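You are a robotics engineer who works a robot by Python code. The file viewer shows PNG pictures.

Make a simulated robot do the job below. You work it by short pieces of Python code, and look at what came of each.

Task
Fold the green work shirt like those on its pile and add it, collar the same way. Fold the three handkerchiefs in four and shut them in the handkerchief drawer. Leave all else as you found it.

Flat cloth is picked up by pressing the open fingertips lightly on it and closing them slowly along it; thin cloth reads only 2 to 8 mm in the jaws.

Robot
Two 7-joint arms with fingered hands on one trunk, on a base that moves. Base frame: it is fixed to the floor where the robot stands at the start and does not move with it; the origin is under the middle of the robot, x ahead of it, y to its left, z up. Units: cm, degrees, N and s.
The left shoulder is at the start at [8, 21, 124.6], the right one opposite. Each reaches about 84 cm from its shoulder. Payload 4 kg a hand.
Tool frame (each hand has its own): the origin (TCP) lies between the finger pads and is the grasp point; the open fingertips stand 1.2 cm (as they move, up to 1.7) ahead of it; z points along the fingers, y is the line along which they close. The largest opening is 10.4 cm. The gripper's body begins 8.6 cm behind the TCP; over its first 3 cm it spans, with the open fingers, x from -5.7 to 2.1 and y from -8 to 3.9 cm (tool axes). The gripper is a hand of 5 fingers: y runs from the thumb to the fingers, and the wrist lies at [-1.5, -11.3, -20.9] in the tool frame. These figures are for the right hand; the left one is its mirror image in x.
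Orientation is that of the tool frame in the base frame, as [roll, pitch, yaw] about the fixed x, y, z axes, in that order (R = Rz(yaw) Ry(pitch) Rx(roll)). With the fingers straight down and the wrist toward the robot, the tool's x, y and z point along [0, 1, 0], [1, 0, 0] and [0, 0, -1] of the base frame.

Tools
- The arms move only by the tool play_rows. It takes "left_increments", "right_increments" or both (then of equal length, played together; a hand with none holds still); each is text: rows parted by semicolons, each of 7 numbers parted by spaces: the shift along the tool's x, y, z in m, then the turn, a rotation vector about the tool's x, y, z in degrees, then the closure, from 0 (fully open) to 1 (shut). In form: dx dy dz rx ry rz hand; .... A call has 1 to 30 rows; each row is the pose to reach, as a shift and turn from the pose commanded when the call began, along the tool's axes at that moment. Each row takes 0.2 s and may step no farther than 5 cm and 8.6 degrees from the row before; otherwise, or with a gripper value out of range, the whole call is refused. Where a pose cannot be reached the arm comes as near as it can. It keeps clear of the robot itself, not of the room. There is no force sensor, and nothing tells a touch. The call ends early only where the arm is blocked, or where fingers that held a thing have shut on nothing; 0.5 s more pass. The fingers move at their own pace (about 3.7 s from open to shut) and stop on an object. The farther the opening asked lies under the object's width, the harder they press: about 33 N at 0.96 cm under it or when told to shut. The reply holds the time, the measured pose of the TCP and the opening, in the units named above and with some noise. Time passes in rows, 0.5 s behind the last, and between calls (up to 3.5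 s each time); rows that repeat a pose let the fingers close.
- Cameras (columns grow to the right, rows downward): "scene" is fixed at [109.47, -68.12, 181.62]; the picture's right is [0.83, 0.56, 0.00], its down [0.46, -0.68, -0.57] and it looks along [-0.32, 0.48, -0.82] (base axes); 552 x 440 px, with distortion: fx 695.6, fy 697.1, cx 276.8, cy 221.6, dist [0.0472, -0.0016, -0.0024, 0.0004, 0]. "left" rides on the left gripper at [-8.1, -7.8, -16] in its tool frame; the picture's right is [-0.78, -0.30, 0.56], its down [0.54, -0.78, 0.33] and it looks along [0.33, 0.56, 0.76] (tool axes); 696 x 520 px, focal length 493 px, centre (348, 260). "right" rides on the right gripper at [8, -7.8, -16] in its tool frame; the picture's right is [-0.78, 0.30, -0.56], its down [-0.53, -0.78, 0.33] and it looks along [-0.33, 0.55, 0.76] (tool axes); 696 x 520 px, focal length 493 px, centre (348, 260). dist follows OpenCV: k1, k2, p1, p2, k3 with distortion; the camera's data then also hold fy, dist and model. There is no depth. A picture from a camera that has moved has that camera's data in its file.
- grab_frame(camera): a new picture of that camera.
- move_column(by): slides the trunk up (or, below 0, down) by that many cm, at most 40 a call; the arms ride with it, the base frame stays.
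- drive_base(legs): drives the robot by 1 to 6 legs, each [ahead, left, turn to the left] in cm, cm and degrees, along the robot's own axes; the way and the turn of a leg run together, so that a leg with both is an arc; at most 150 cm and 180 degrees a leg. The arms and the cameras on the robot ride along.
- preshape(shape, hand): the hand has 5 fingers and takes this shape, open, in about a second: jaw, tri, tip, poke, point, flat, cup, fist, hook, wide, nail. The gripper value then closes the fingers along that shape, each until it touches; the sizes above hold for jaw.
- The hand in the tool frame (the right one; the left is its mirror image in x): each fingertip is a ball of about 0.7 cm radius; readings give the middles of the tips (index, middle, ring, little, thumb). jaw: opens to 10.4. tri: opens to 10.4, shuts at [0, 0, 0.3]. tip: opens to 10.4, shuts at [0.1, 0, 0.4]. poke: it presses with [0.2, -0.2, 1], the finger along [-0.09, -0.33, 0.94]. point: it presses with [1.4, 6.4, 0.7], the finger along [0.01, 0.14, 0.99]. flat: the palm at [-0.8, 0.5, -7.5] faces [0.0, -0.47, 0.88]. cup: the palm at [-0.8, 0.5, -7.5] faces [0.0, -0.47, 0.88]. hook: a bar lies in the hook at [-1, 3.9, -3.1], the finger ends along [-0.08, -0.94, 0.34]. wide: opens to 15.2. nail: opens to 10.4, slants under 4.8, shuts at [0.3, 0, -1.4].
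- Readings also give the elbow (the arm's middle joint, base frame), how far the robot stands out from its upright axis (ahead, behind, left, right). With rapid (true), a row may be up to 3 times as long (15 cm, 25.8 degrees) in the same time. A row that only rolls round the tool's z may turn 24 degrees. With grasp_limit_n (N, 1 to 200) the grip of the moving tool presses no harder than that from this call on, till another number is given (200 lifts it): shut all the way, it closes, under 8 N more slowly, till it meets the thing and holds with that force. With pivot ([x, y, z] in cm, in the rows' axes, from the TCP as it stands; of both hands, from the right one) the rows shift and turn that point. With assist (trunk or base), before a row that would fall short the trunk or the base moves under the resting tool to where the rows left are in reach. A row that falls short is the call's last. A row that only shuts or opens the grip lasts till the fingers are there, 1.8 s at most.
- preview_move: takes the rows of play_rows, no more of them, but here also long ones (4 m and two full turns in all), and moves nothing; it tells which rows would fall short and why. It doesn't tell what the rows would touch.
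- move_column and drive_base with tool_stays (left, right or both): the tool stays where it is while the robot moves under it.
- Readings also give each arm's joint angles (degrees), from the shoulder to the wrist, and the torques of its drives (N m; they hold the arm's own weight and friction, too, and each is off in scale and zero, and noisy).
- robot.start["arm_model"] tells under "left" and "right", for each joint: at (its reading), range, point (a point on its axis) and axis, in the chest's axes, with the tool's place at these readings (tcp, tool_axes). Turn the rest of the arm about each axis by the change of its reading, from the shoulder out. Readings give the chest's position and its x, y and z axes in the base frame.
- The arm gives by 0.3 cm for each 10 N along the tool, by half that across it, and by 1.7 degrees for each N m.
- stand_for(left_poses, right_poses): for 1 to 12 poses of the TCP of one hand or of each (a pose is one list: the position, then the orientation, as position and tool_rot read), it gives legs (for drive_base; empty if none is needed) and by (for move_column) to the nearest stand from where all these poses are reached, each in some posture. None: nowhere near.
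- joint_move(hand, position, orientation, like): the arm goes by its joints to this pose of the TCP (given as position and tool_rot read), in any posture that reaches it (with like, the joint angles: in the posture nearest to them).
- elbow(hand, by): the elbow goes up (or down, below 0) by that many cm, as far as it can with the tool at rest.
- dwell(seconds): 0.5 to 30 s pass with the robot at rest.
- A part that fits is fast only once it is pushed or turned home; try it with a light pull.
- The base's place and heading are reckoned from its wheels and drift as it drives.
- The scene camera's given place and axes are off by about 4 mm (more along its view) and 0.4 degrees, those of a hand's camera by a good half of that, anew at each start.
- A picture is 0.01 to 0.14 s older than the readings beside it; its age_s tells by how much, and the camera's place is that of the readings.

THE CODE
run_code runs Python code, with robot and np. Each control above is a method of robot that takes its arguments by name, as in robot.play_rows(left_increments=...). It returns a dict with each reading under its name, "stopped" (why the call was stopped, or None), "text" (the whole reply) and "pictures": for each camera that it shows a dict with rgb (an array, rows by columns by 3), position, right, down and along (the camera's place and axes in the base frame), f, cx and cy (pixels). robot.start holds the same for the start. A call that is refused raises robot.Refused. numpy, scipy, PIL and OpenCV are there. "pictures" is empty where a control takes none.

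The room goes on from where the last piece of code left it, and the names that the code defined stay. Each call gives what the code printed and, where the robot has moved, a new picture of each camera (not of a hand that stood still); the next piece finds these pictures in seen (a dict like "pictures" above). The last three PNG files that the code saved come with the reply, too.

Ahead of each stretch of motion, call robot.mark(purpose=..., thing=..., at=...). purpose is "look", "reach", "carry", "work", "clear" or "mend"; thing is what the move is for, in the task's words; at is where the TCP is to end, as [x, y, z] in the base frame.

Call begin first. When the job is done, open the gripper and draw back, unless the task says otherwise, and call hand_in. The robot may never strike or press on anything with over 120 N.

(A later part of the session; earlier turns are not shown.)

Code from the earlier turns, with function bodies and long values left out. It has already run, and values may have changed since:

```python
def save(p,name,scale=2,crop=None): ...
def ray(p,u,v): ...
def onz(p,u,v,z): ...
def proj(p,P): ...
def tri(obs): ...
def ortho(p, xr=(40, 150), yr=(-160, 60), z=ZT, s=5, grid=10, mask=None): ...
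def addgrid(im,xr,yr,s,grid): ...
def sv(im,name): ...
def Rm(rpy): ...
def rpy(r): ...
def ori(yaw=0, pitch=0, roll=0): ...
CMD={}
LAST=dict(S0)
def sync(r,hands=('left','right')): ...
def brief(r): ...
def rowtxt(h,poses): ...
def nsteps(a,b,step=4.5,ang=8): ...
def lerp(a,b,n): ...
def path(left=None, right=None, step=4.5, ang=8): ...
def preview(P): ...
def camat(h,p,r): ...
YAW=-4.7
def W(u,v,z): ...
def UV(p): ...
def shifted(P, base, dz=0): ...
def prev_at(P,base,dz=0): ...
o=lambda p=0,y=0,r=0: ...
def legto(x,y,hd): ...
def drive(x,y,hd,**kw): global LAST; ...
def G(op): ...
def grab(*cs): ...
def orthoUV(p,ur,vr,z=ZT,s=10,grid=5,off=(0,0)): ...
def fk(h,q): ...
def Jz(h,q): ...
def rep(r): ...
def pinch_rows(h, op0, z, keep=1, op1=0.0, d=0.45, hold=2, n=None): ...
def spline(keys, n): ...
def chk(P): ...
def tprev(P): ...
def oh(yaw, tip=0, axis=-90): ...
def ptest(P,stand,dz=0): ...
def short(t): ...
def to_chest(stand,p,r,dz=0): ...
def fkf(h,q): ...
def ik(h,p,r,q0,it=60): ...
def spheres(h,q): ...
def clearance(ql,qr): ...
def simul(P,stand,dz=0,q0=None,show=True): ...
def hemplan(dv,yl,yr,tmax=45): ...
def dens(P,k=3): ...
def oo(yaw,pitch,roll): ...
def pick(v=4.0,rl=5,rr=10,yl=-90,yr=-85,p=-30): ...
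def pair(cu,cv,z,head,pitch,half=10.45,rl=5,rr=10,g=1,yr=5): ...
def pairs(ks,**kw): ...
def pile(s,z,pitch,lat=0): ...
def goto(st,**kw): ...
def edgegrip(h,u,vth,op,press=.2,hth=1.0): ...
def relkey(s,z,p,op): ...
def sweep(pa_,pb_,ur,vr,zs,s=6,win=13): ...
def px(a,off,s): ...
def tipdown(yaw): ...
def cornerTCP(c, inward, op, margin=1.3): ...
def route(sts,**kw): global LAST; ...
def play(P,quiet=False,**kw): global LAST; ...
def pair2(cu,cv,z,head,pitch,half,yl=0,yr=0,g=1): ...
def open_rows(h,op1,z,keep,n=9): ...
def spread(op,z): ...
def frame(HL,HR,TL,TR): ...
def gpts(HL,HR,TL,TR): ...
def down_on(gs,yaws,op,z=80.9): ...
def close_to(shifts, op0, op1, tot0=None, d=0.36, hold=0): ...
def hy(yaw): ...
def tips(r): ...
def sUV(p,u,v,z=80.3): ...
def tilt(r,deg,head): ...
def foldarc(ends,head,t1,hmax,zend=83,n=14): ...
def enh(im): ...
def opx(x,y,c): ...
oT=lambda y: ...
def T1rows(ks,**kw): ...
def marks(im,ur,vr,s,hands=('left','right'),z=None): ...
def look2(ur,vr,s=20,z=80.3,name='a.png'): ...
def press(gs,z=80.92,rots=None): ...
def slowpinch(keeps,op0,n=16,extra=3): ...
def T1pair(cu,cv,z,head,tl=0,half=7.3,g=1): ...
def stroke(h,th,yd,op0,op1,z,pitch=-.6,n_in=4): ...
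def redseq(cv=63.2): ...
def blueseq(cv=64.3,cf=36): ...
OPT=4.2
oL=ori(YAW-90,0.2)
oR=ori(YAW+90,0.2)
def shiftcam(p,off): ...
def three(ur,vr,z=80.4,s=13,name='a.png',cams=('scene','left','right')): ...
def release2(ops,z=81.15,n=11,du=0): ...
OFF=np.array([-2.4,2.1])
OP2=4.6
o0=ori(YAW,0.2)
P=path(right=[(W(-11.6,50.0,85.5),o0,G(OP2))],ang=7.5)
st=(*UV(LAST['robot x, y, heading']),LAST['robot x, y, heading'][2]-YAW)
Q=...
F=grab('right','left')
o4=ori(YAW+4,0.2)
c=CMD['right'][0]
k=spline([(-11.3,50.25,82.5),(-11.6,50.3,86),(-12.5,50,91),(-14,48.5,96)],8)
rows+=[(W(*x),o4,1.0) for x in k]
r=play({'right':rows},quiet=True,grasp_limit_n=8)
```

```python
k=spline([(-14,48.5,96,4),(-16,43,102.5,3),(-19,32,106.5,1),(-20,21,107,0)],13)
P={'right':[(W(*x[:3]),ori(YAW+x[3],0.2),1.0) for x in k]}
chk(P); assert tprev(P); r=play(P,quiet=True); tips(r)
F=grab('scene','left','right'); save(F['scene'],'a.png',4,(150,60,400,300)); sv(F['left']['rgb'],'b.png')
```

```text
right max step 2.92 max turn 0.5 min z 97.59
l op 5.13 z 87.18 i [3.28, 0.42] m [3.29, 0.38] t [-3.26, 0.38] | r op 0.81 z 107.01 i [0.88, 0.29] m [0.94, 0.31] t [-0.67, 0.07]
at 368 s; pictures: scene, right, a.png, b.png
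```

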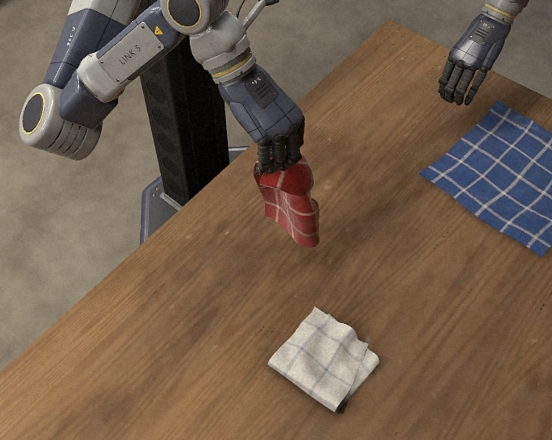

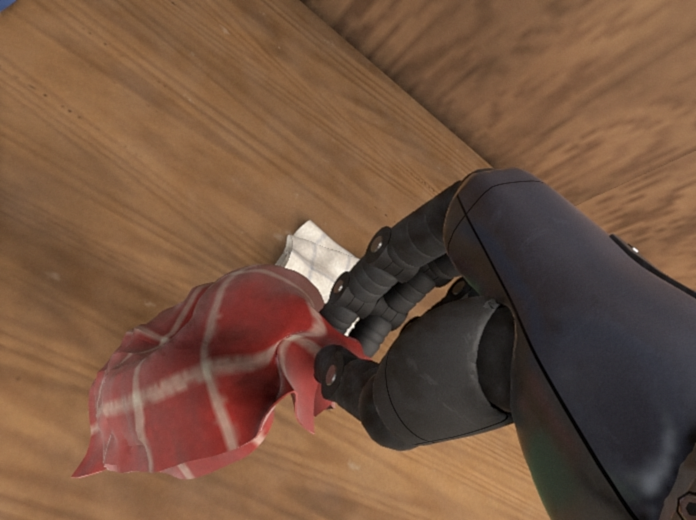

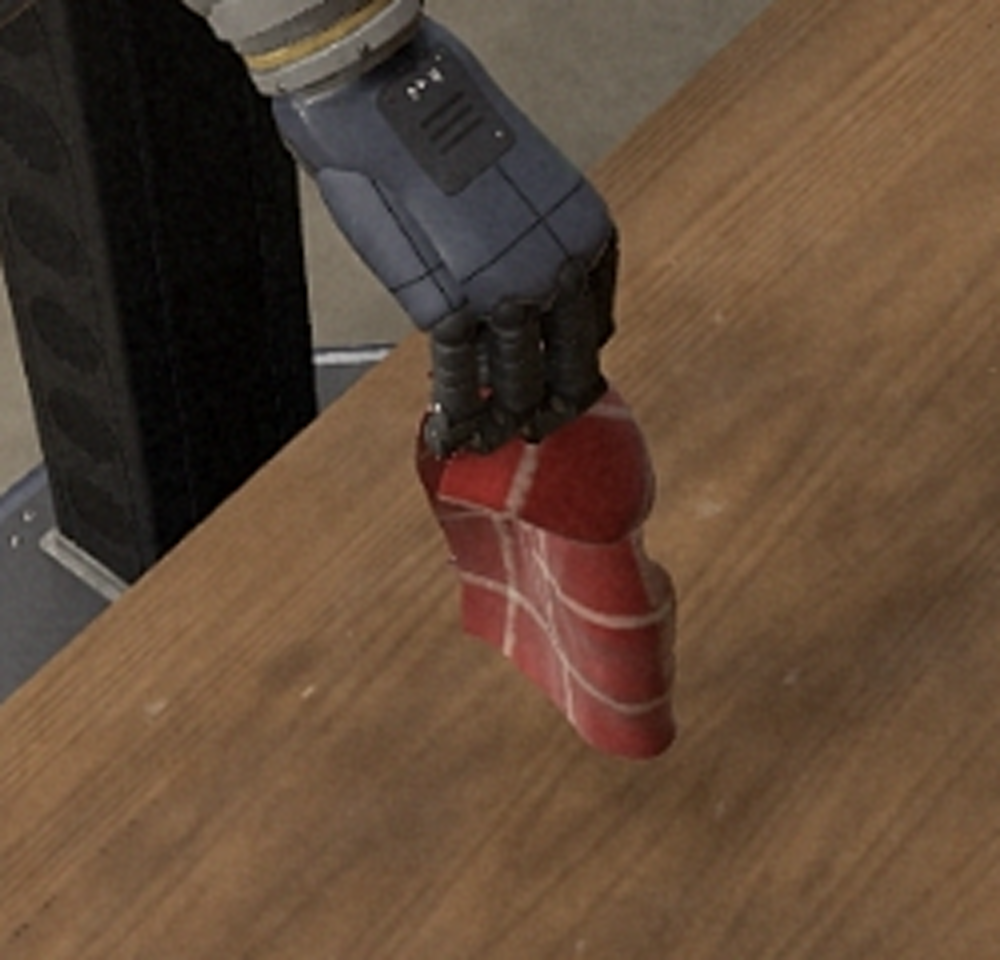

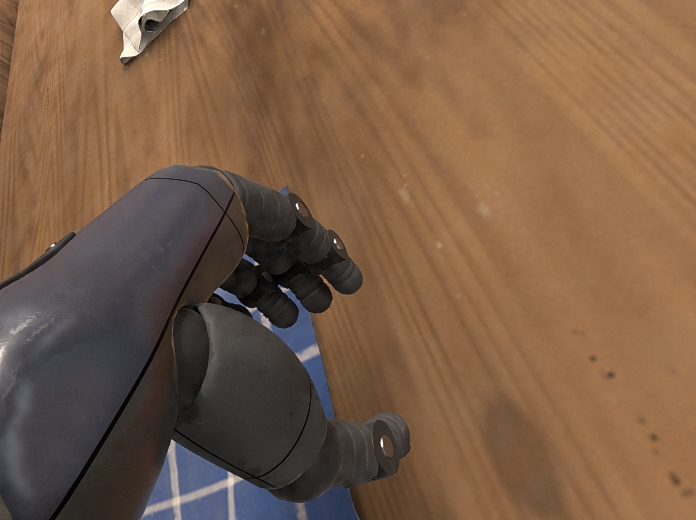

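```python
k=spline([(21,107),(23,104.3),(27,101.2),(32,97.7),(37,94.2),(41.5,90.8)],20)
P={'right':[(W(-20,v,z),o0,1.0) for v,z in k]}
chk(P); assert tprev(P); r=play(P,quiet=True); tips(r)
F=three((-33,-5),(22,56),z=80.5,s=14)
```

```text
right max step 1.56 max turn 0.0 min z 90.8
l op 5.13 z 87.18 i [3.28, 0.42] m [3.29, 0.38] t [-3.26, 0.38] | r op 0.81 z 90.81 i [0.88, 0.29] m [0.94, 0.31] t [-0.67, 0.07]
at 375 s; pictures: scene, right, a.png
```

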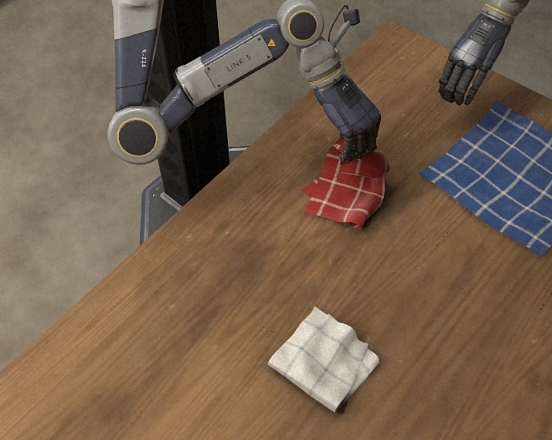

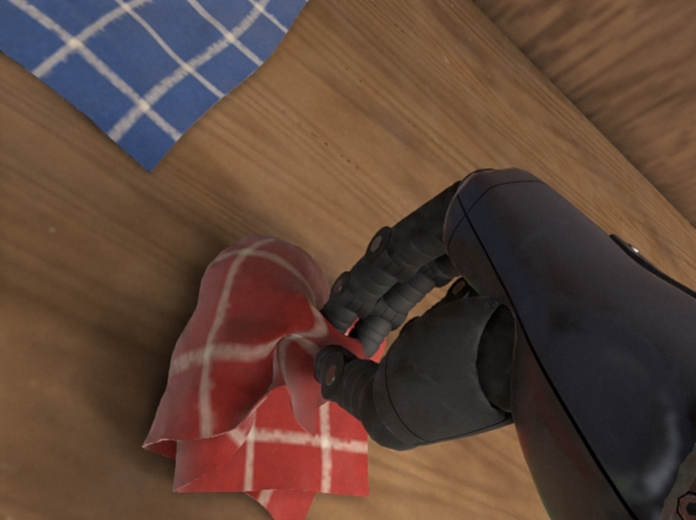

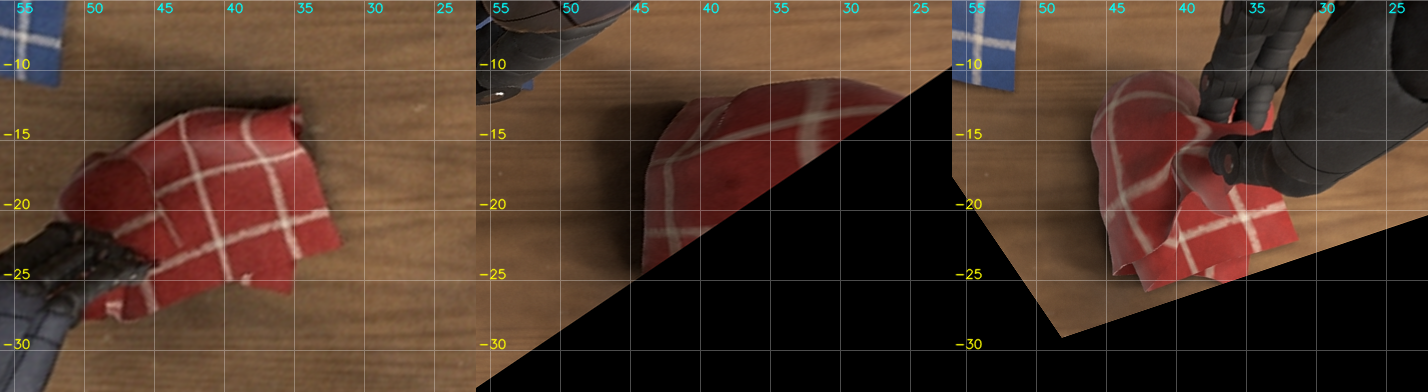

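```python
save(F['scene'],'a.png',8,(290,125,405,240)); save(F['right'],'b.png',3,(120,220,420,520))
```

```text
at 375 s; pictures: a.png, b.png
```

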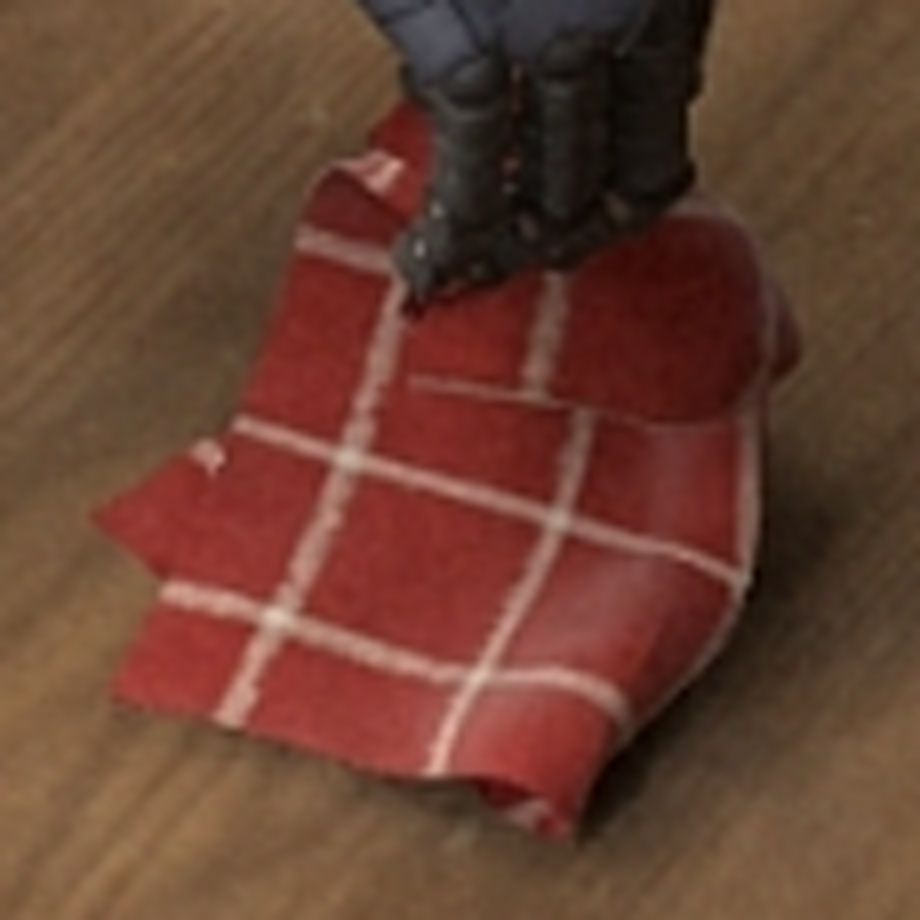

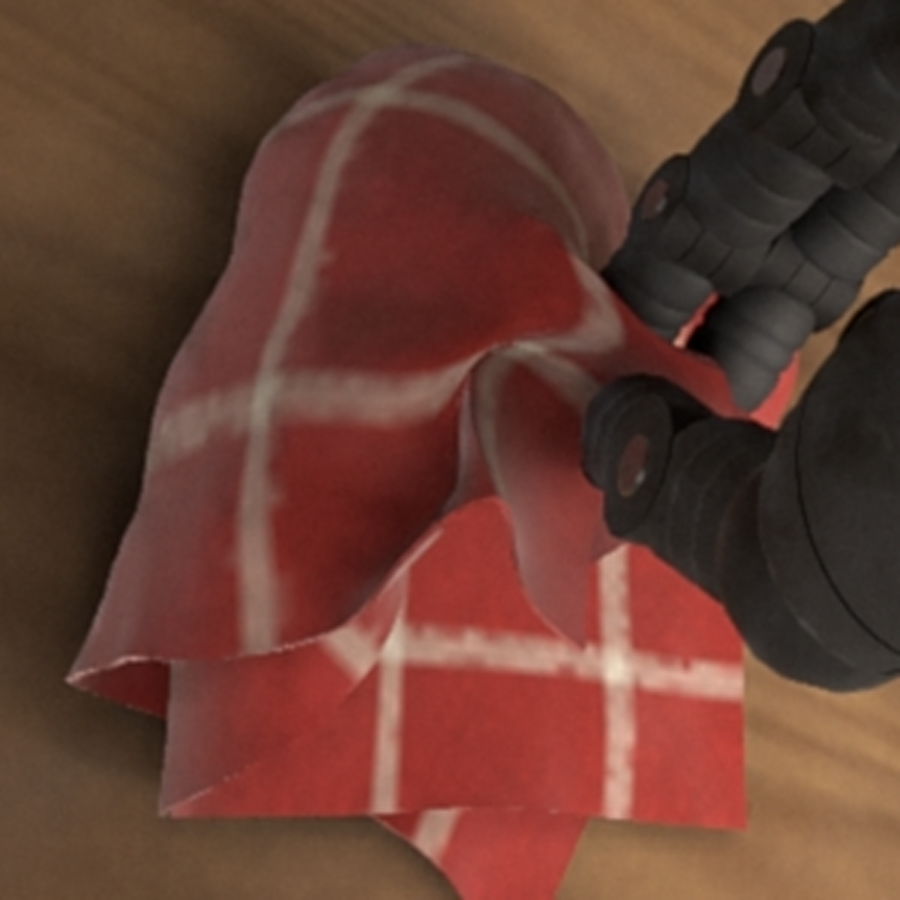

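```python
k=spline([(-20,41.5,90.8,0),(-19.3,38.6,88.5,4),(-18.5,36.2,85.5,9),(-18,34.9,82.5,12)],10)
P={'right':[(W(*x[:3]),ori(YAW+x[3],0.2),1.0) for x in k]}
r=play(P,quiet=True); tips(r)
F=three((-33,-5),(22,56),z=80.6,s=14); save(F['scene'],'b.png',8,(290,135,405,250))
```

```text
l op 5.13 z 87.18 i [3.28, 0.42] m [3.29, 0.38] t [-3.26, 0.38] | r op 0.78 z 82.59 i [0.88, 0.29] m [0.94, 0.31] t [-0.67, 0.07]
at 377 s; pictures: scene, right, a.png, b.png
```

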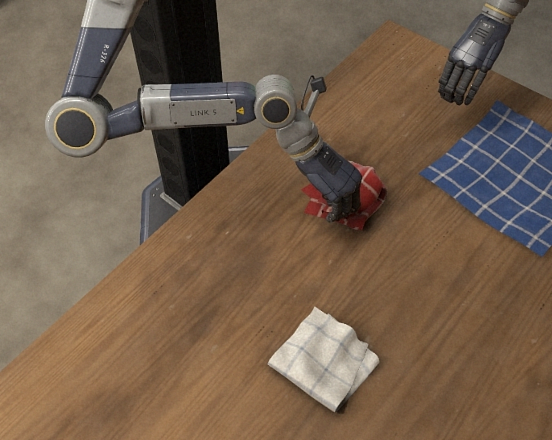

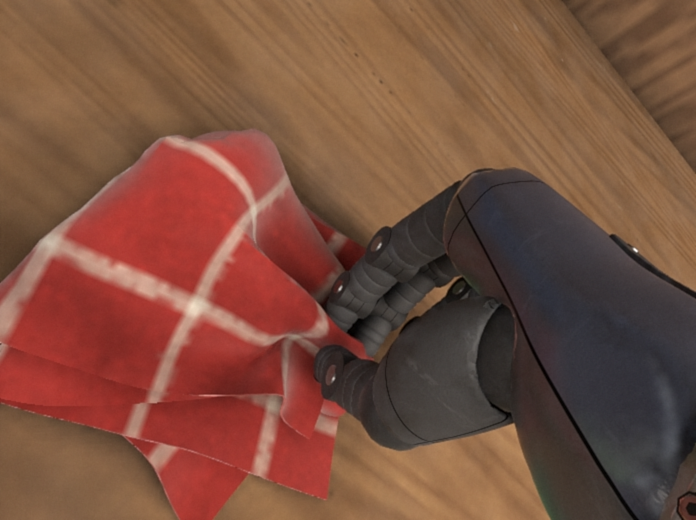

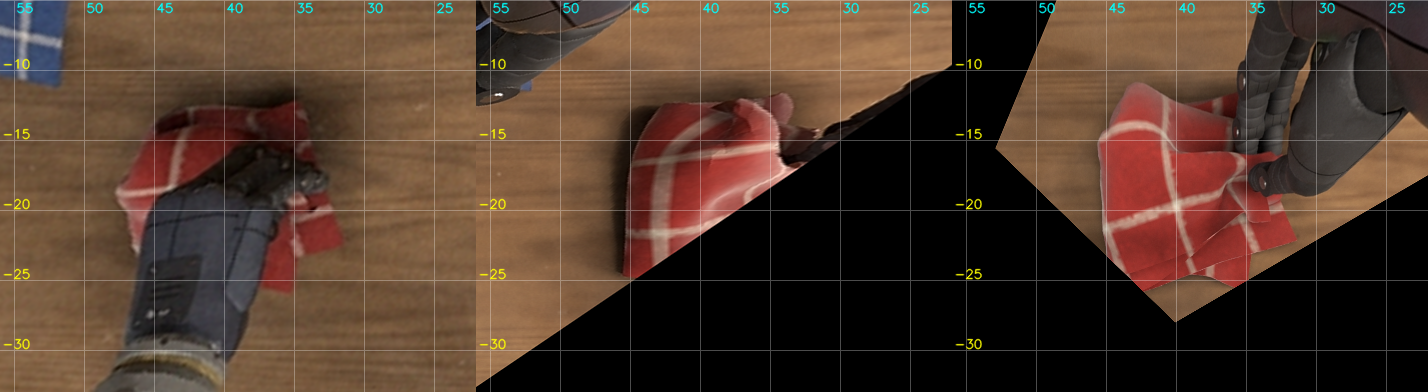

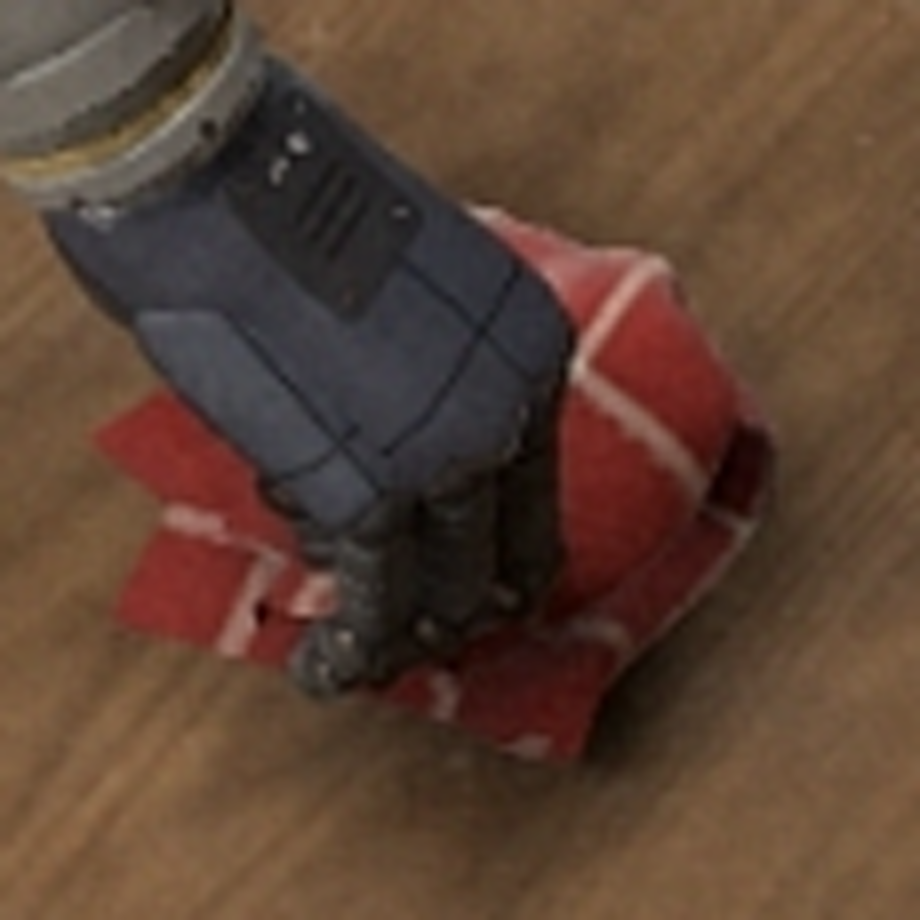

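```python
save(F['left'],'a.png',4,(150,0,450,170)); save(F['right'],'b.png',3,(130,100,450,450))
```

```text
at 377 s; pictures: a.png, b.png
```

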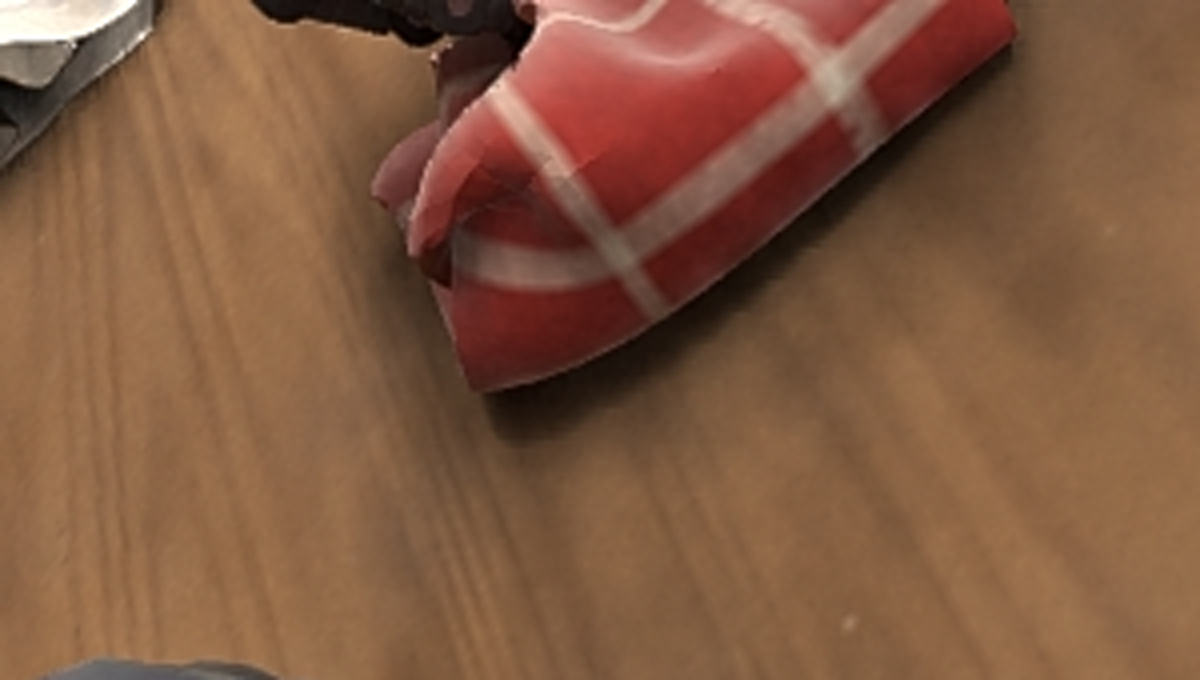

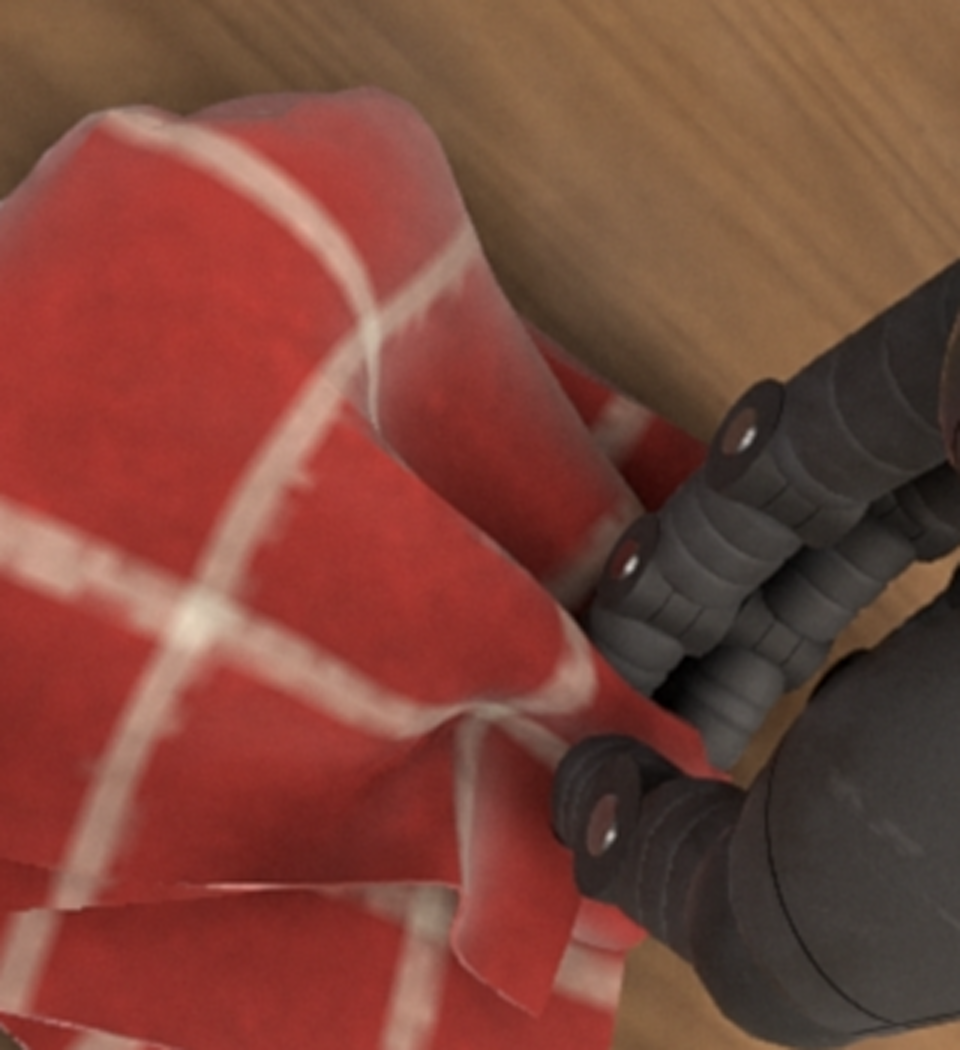

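```python
robot.mark(purpose='mend',thing='red handkerchief, far flap of the held end',at=W(-16.5,35,81.5).round(1).tolist())
o12=ori(YAW+12,0.2)
k=spline([(-18,34.9,82.5),(-16.5,35.8,85.5),(-13,36.6,86.8),(-11.5,36.6,85.5),(-13.3,35.8,83.6),(-16.5,35.0,82.3)],14)
r=play({'right':[(W(*x),o12,1.0) for x in k]},quiet=True); tips(r)
F=grab('scene','left','right'); save(F['scene'],'b.png',8,(290,135,405,250)); save(F['left'],'a.png',4,(150,0,450,170))
```

```text
l op 5.13 z 87.17 i [3.28, 0.42] m [3.29, 0.38] t [-3.26, 0.38] | r op 0.78 z 82.36 i [0.88, 0.29] m [0.94, 0.31] t [-0.67, 0.07]
at 381 s; pictures: scene, right, b.png, a.png
```

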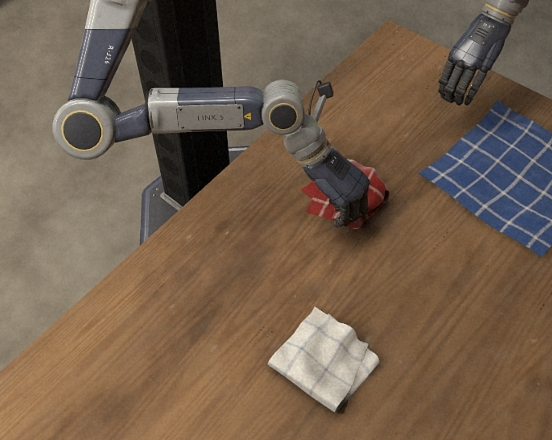

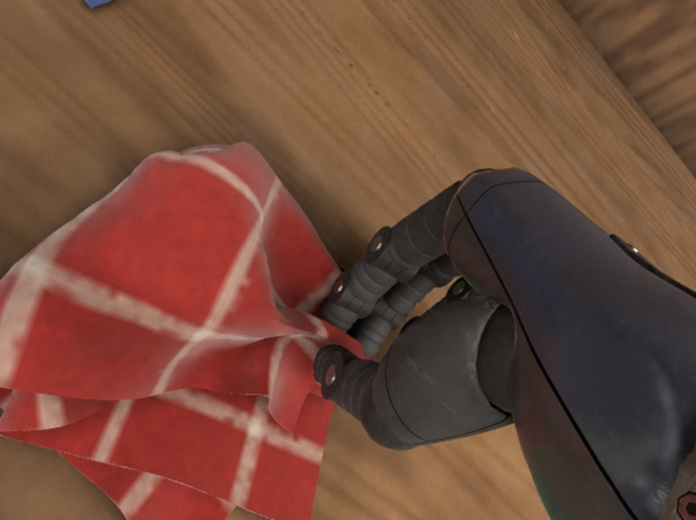

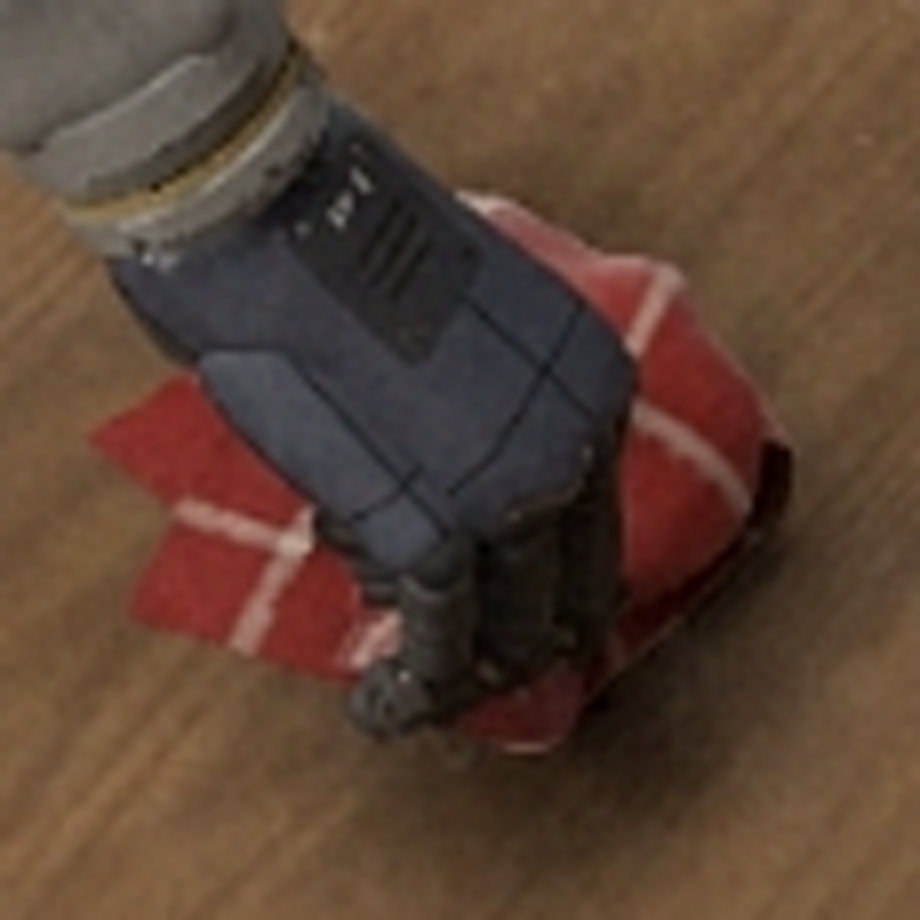

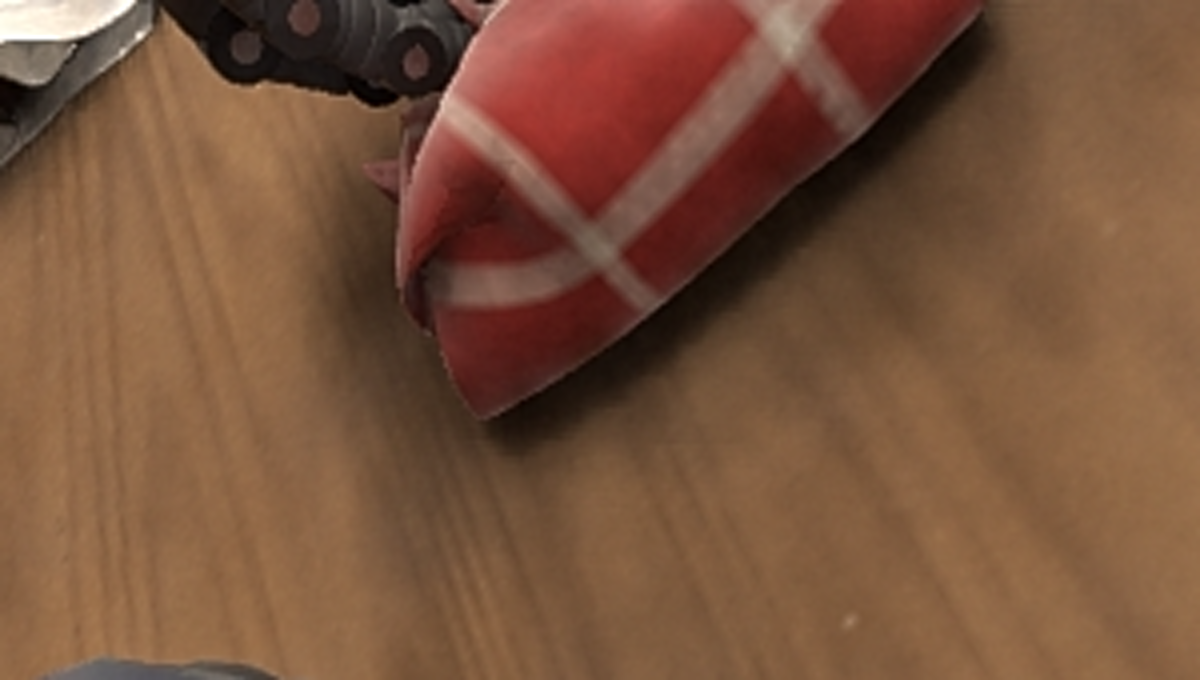

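```python
robot.mark(purpose='clear',thing='red handkerchief',at=W(-19,34.5,88).round(1).tolist())
P=release2({'right':5.8},z=81.35,n=12)
r=play(P,quiet=True,grasp_limit_n=8); tips(r)
F=three((-33,-5),(22,56),z=80.6,s=14); save(F['scene'],'b.png',8,(290,135,405,250))
```

```text
l op 5.13 z 87.18 i [3.28, 0.42] m [3.29, 0.38] t [-3.26, 0.38] | r op 5.76 z 87.33 i [3.59, 0.41] m [3.62, 0.41] t [-3.67, 0.25]
at 385 s; pictures: scene, right, a.png, b.png
```

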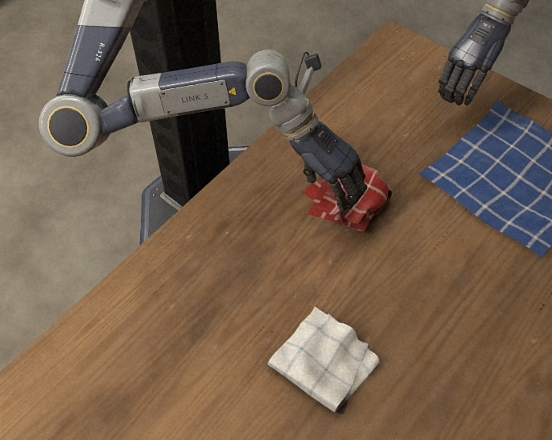

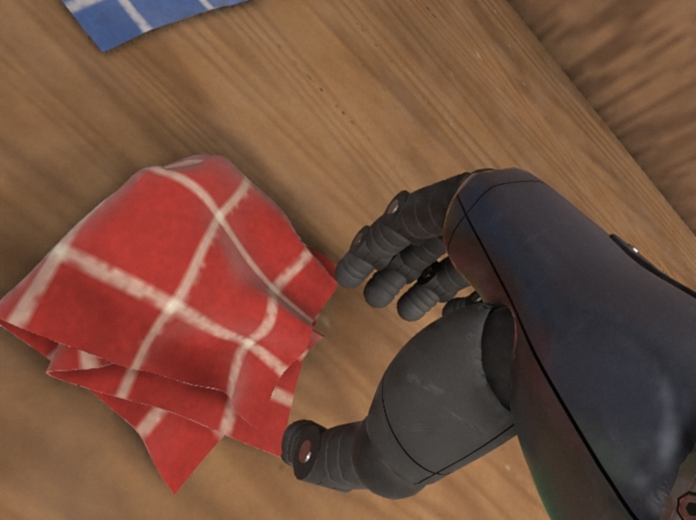

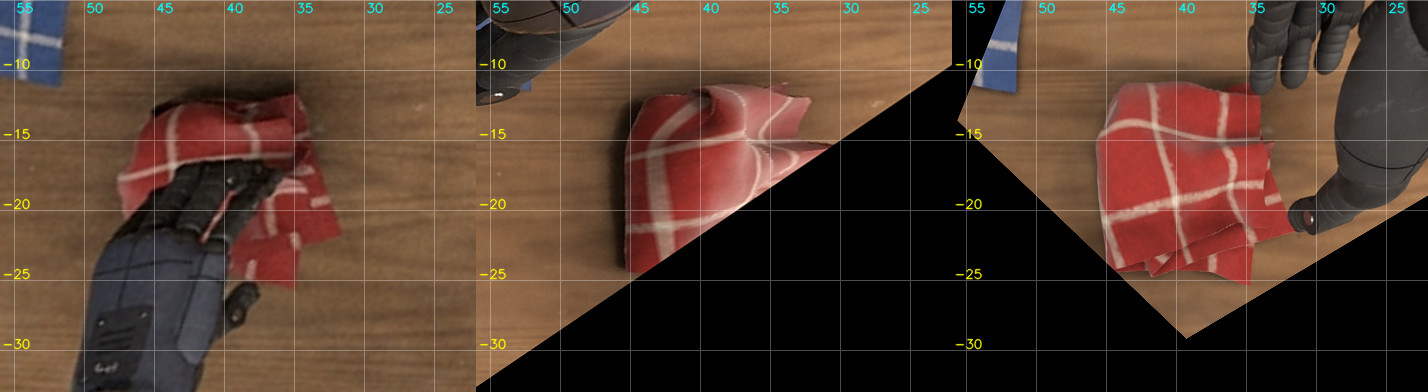

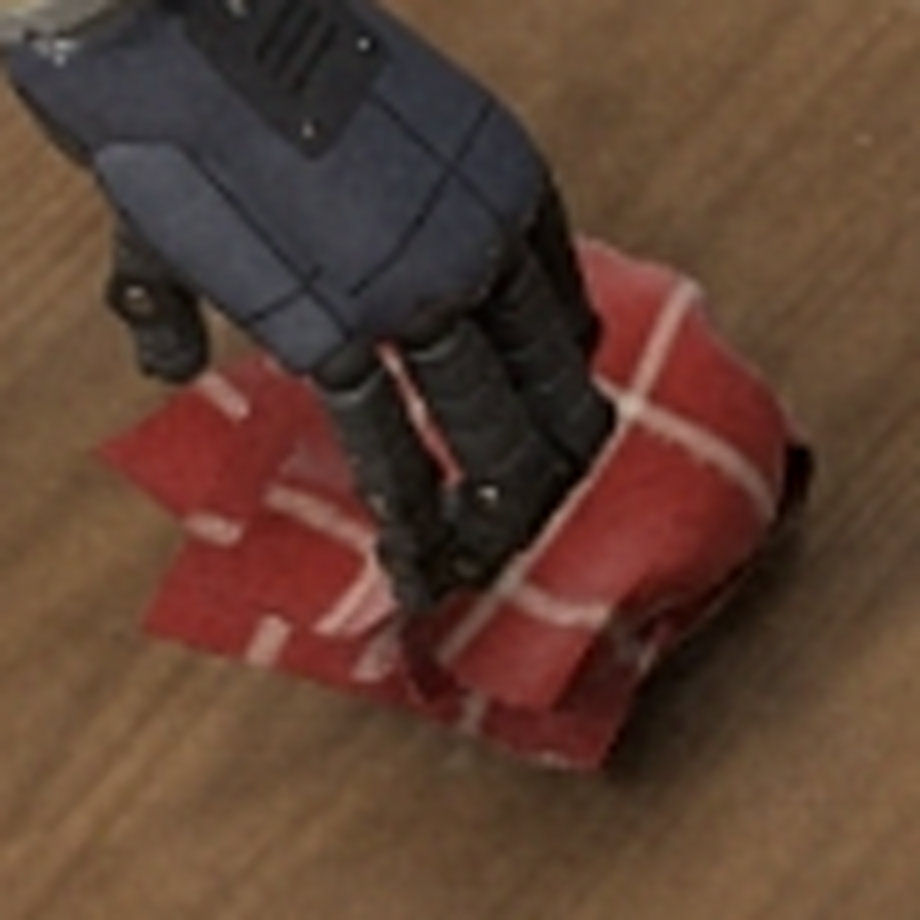

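```python
Sc=shiftcam(F['scene'],OFF)
for nm,s_,r_ in [('cross a',(290+630/8,135+405/8),(219,213)),('cross b',(290+510/8,135+590/8),(272,291)),('bottom corner',(290+95/8,135+452/8),(174,492))]:
    X,e=tri([(Sc,*s_),(F['right'],*r_)]); print(nm,UV(X),X[2],e)
save(F['left'],'a.png',4,(150,0,450,170)); save(F['right'],'b.png',3,(0,140,360,510))
```

```text
cross a [-15.71  41.51] 83.48 [0.06 0.06]
cross b [-15.61  37.  ] 81.43 [0.1 0.1]
bottom corner [-25.39  34.79] 80.78 [0.01 0.01]
at 385 s; pictures: a.png, b.png
```

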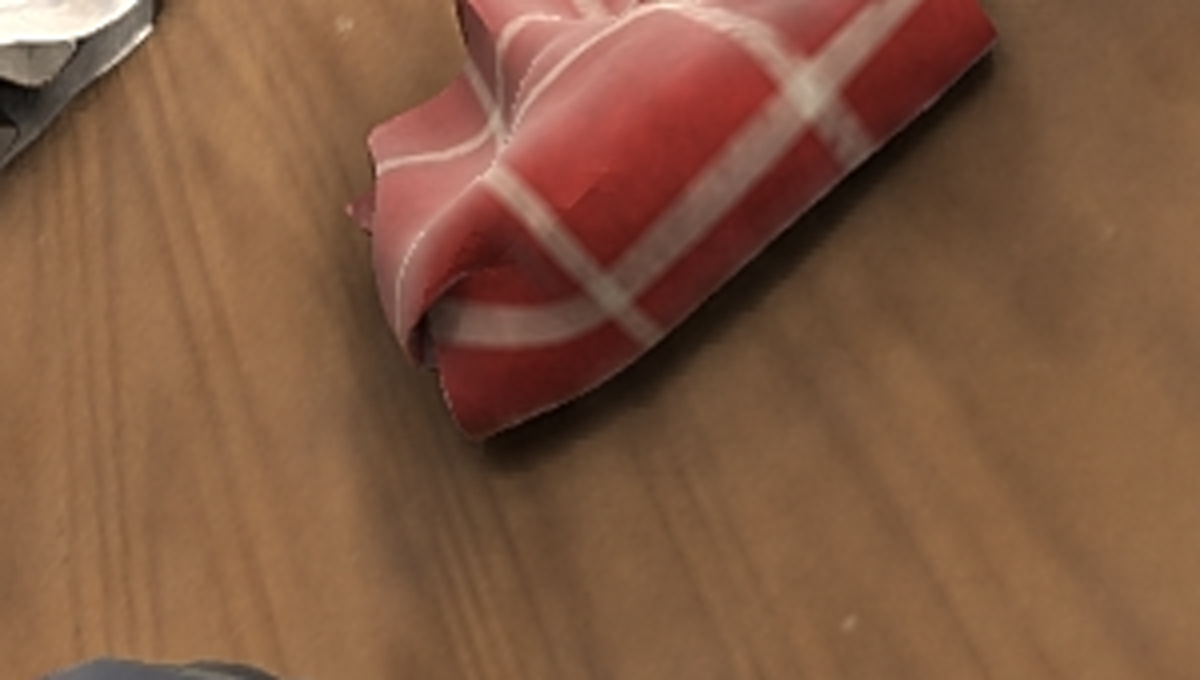

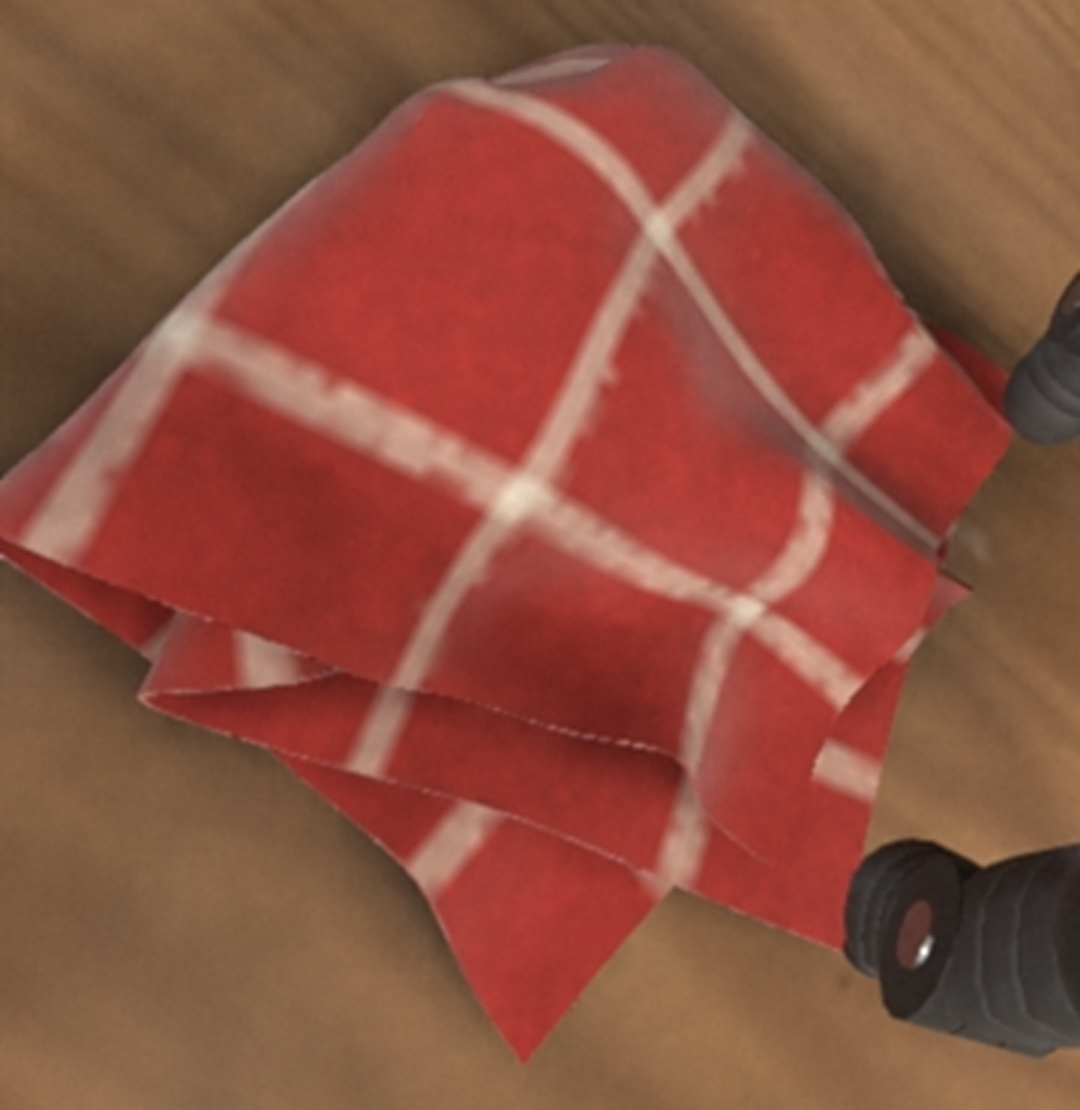

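```python
sv(orthoUV(F['scene'],(-16,20),(46,82),z=80.25,s=22,off=-OFF),'b.png')
robot.mark(purpose='reach',thing='blue handkerchief, near corners',at=W(-8,74,81).round(1).tolist())
gl=np.array([-7.8,74.2]); gr=np.array([-9.2,55.4])
P=path(left=[(W(-12,72,87),oL,G(OPT)),(W(*gl,85.5),oL,G(OPT))],right=[(W(-14,45,89.5),ori(YAW+52,0),G(4.8)),(W(*gr,85.5),oR,G(OPT))],ang=7.5)
chk(P)
def T1pair(cu,cv,z,head,tl=0,toe=0,half=7.3,g=1):
    c=np.array([cu,cv]); l=hy(head+90)
    return (W(*(c+half*l),z),tilt(ori(YAW+head-90+toe,0),tl,head),g),(W(*(c-half*l),z),tilt(ori(YAW+head+90-toe,0),tl,head),g)
Q=dens(T1rows([(-8.5,64.8,81,0),(-12,64.8,95,0,0,5),(-22,64.8,106,0,-4,10),(-29,64.8,108,0,-8,10),(-18,64.8,99,0,0,10),(-6,64.8,89.5,0,0,10),(-17,64.8,82,0)],half=8.3),3)
PP={h:P[h]+Q[h] for h in P}; print(tprev(PP))
print([(round(float(e),1),float(c[0])) for e,c in simul(PP,st,show=False)])
```

```text
left max step 0.83 max turn 0.03 min z 85.5
right max step 2.02 max turn 6.67 min z 85.5
True
[(0.0, 25.3), (0.0, 23.7), (0.0, 22.2), (0.0, 20.6), (0.0, 19.0), (0.0, 17.5), (0.0, 15.9), (0.0, 14.2), (0.0, 12.6), (0.0, 11.0), (0.0, 9.4), (0.0, 7.9), (0.0, 5.6), (0.0, 5.7), (0.0, 5.8), (0.0, 5.9), (0.0, 6.0), (0.0, 6.1), (0.0, 6.2), (0.0, 6.2), (0.0, 6.2), (0.0, 6.2), (0.0, 6.2), (0.0, 6.2), (0.0, 6.2), (0.0, 6.2), (0.0, 6.2), (0.0, 6.2), (0.0, 6.0), (0.0, 5.8), (0.0, 5.6)]
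at 385 s; pictures: scene, b.png
```

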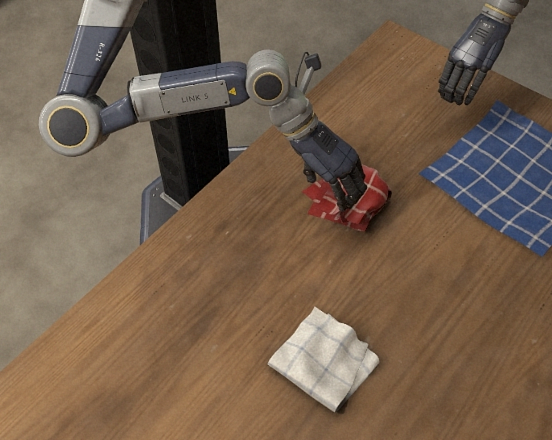

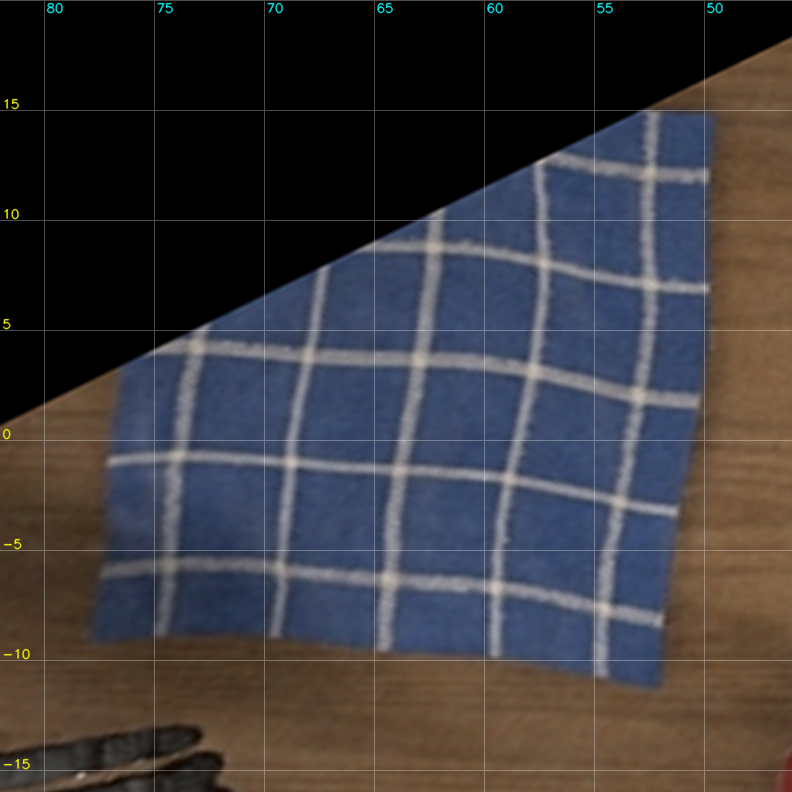

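```python
gl=np.array([-7.4,74.1]); gr=np.array([-9.1,55.4]); oRb=ori(YAW+82,0.2)
P=path(left=[(W(-11,72,87),oL,G(OPT)),(W(*gl,85.5),oL,G(OPT))],right=[(W(-14,45,89.5),ori(YAW+48,0),G(4.8)),(W(*gr,85.5),oRb,G(OPT))],ang=7.5)
r=play(P,quiet=True); tips(r)
F=look2((-16,10),(48,82),s=20)
```

```text
l op 4.2 z 85.56 i [2.8, 0.36] m [2.78, 0.45] t [-2.93, 0.29] | r op 4.26 z 85.55 i [2.7, 0.39] m [2.76, 0.43] t [-2.91, 0.33]
at 388 s; pictures: scene, right, left, a.png
```

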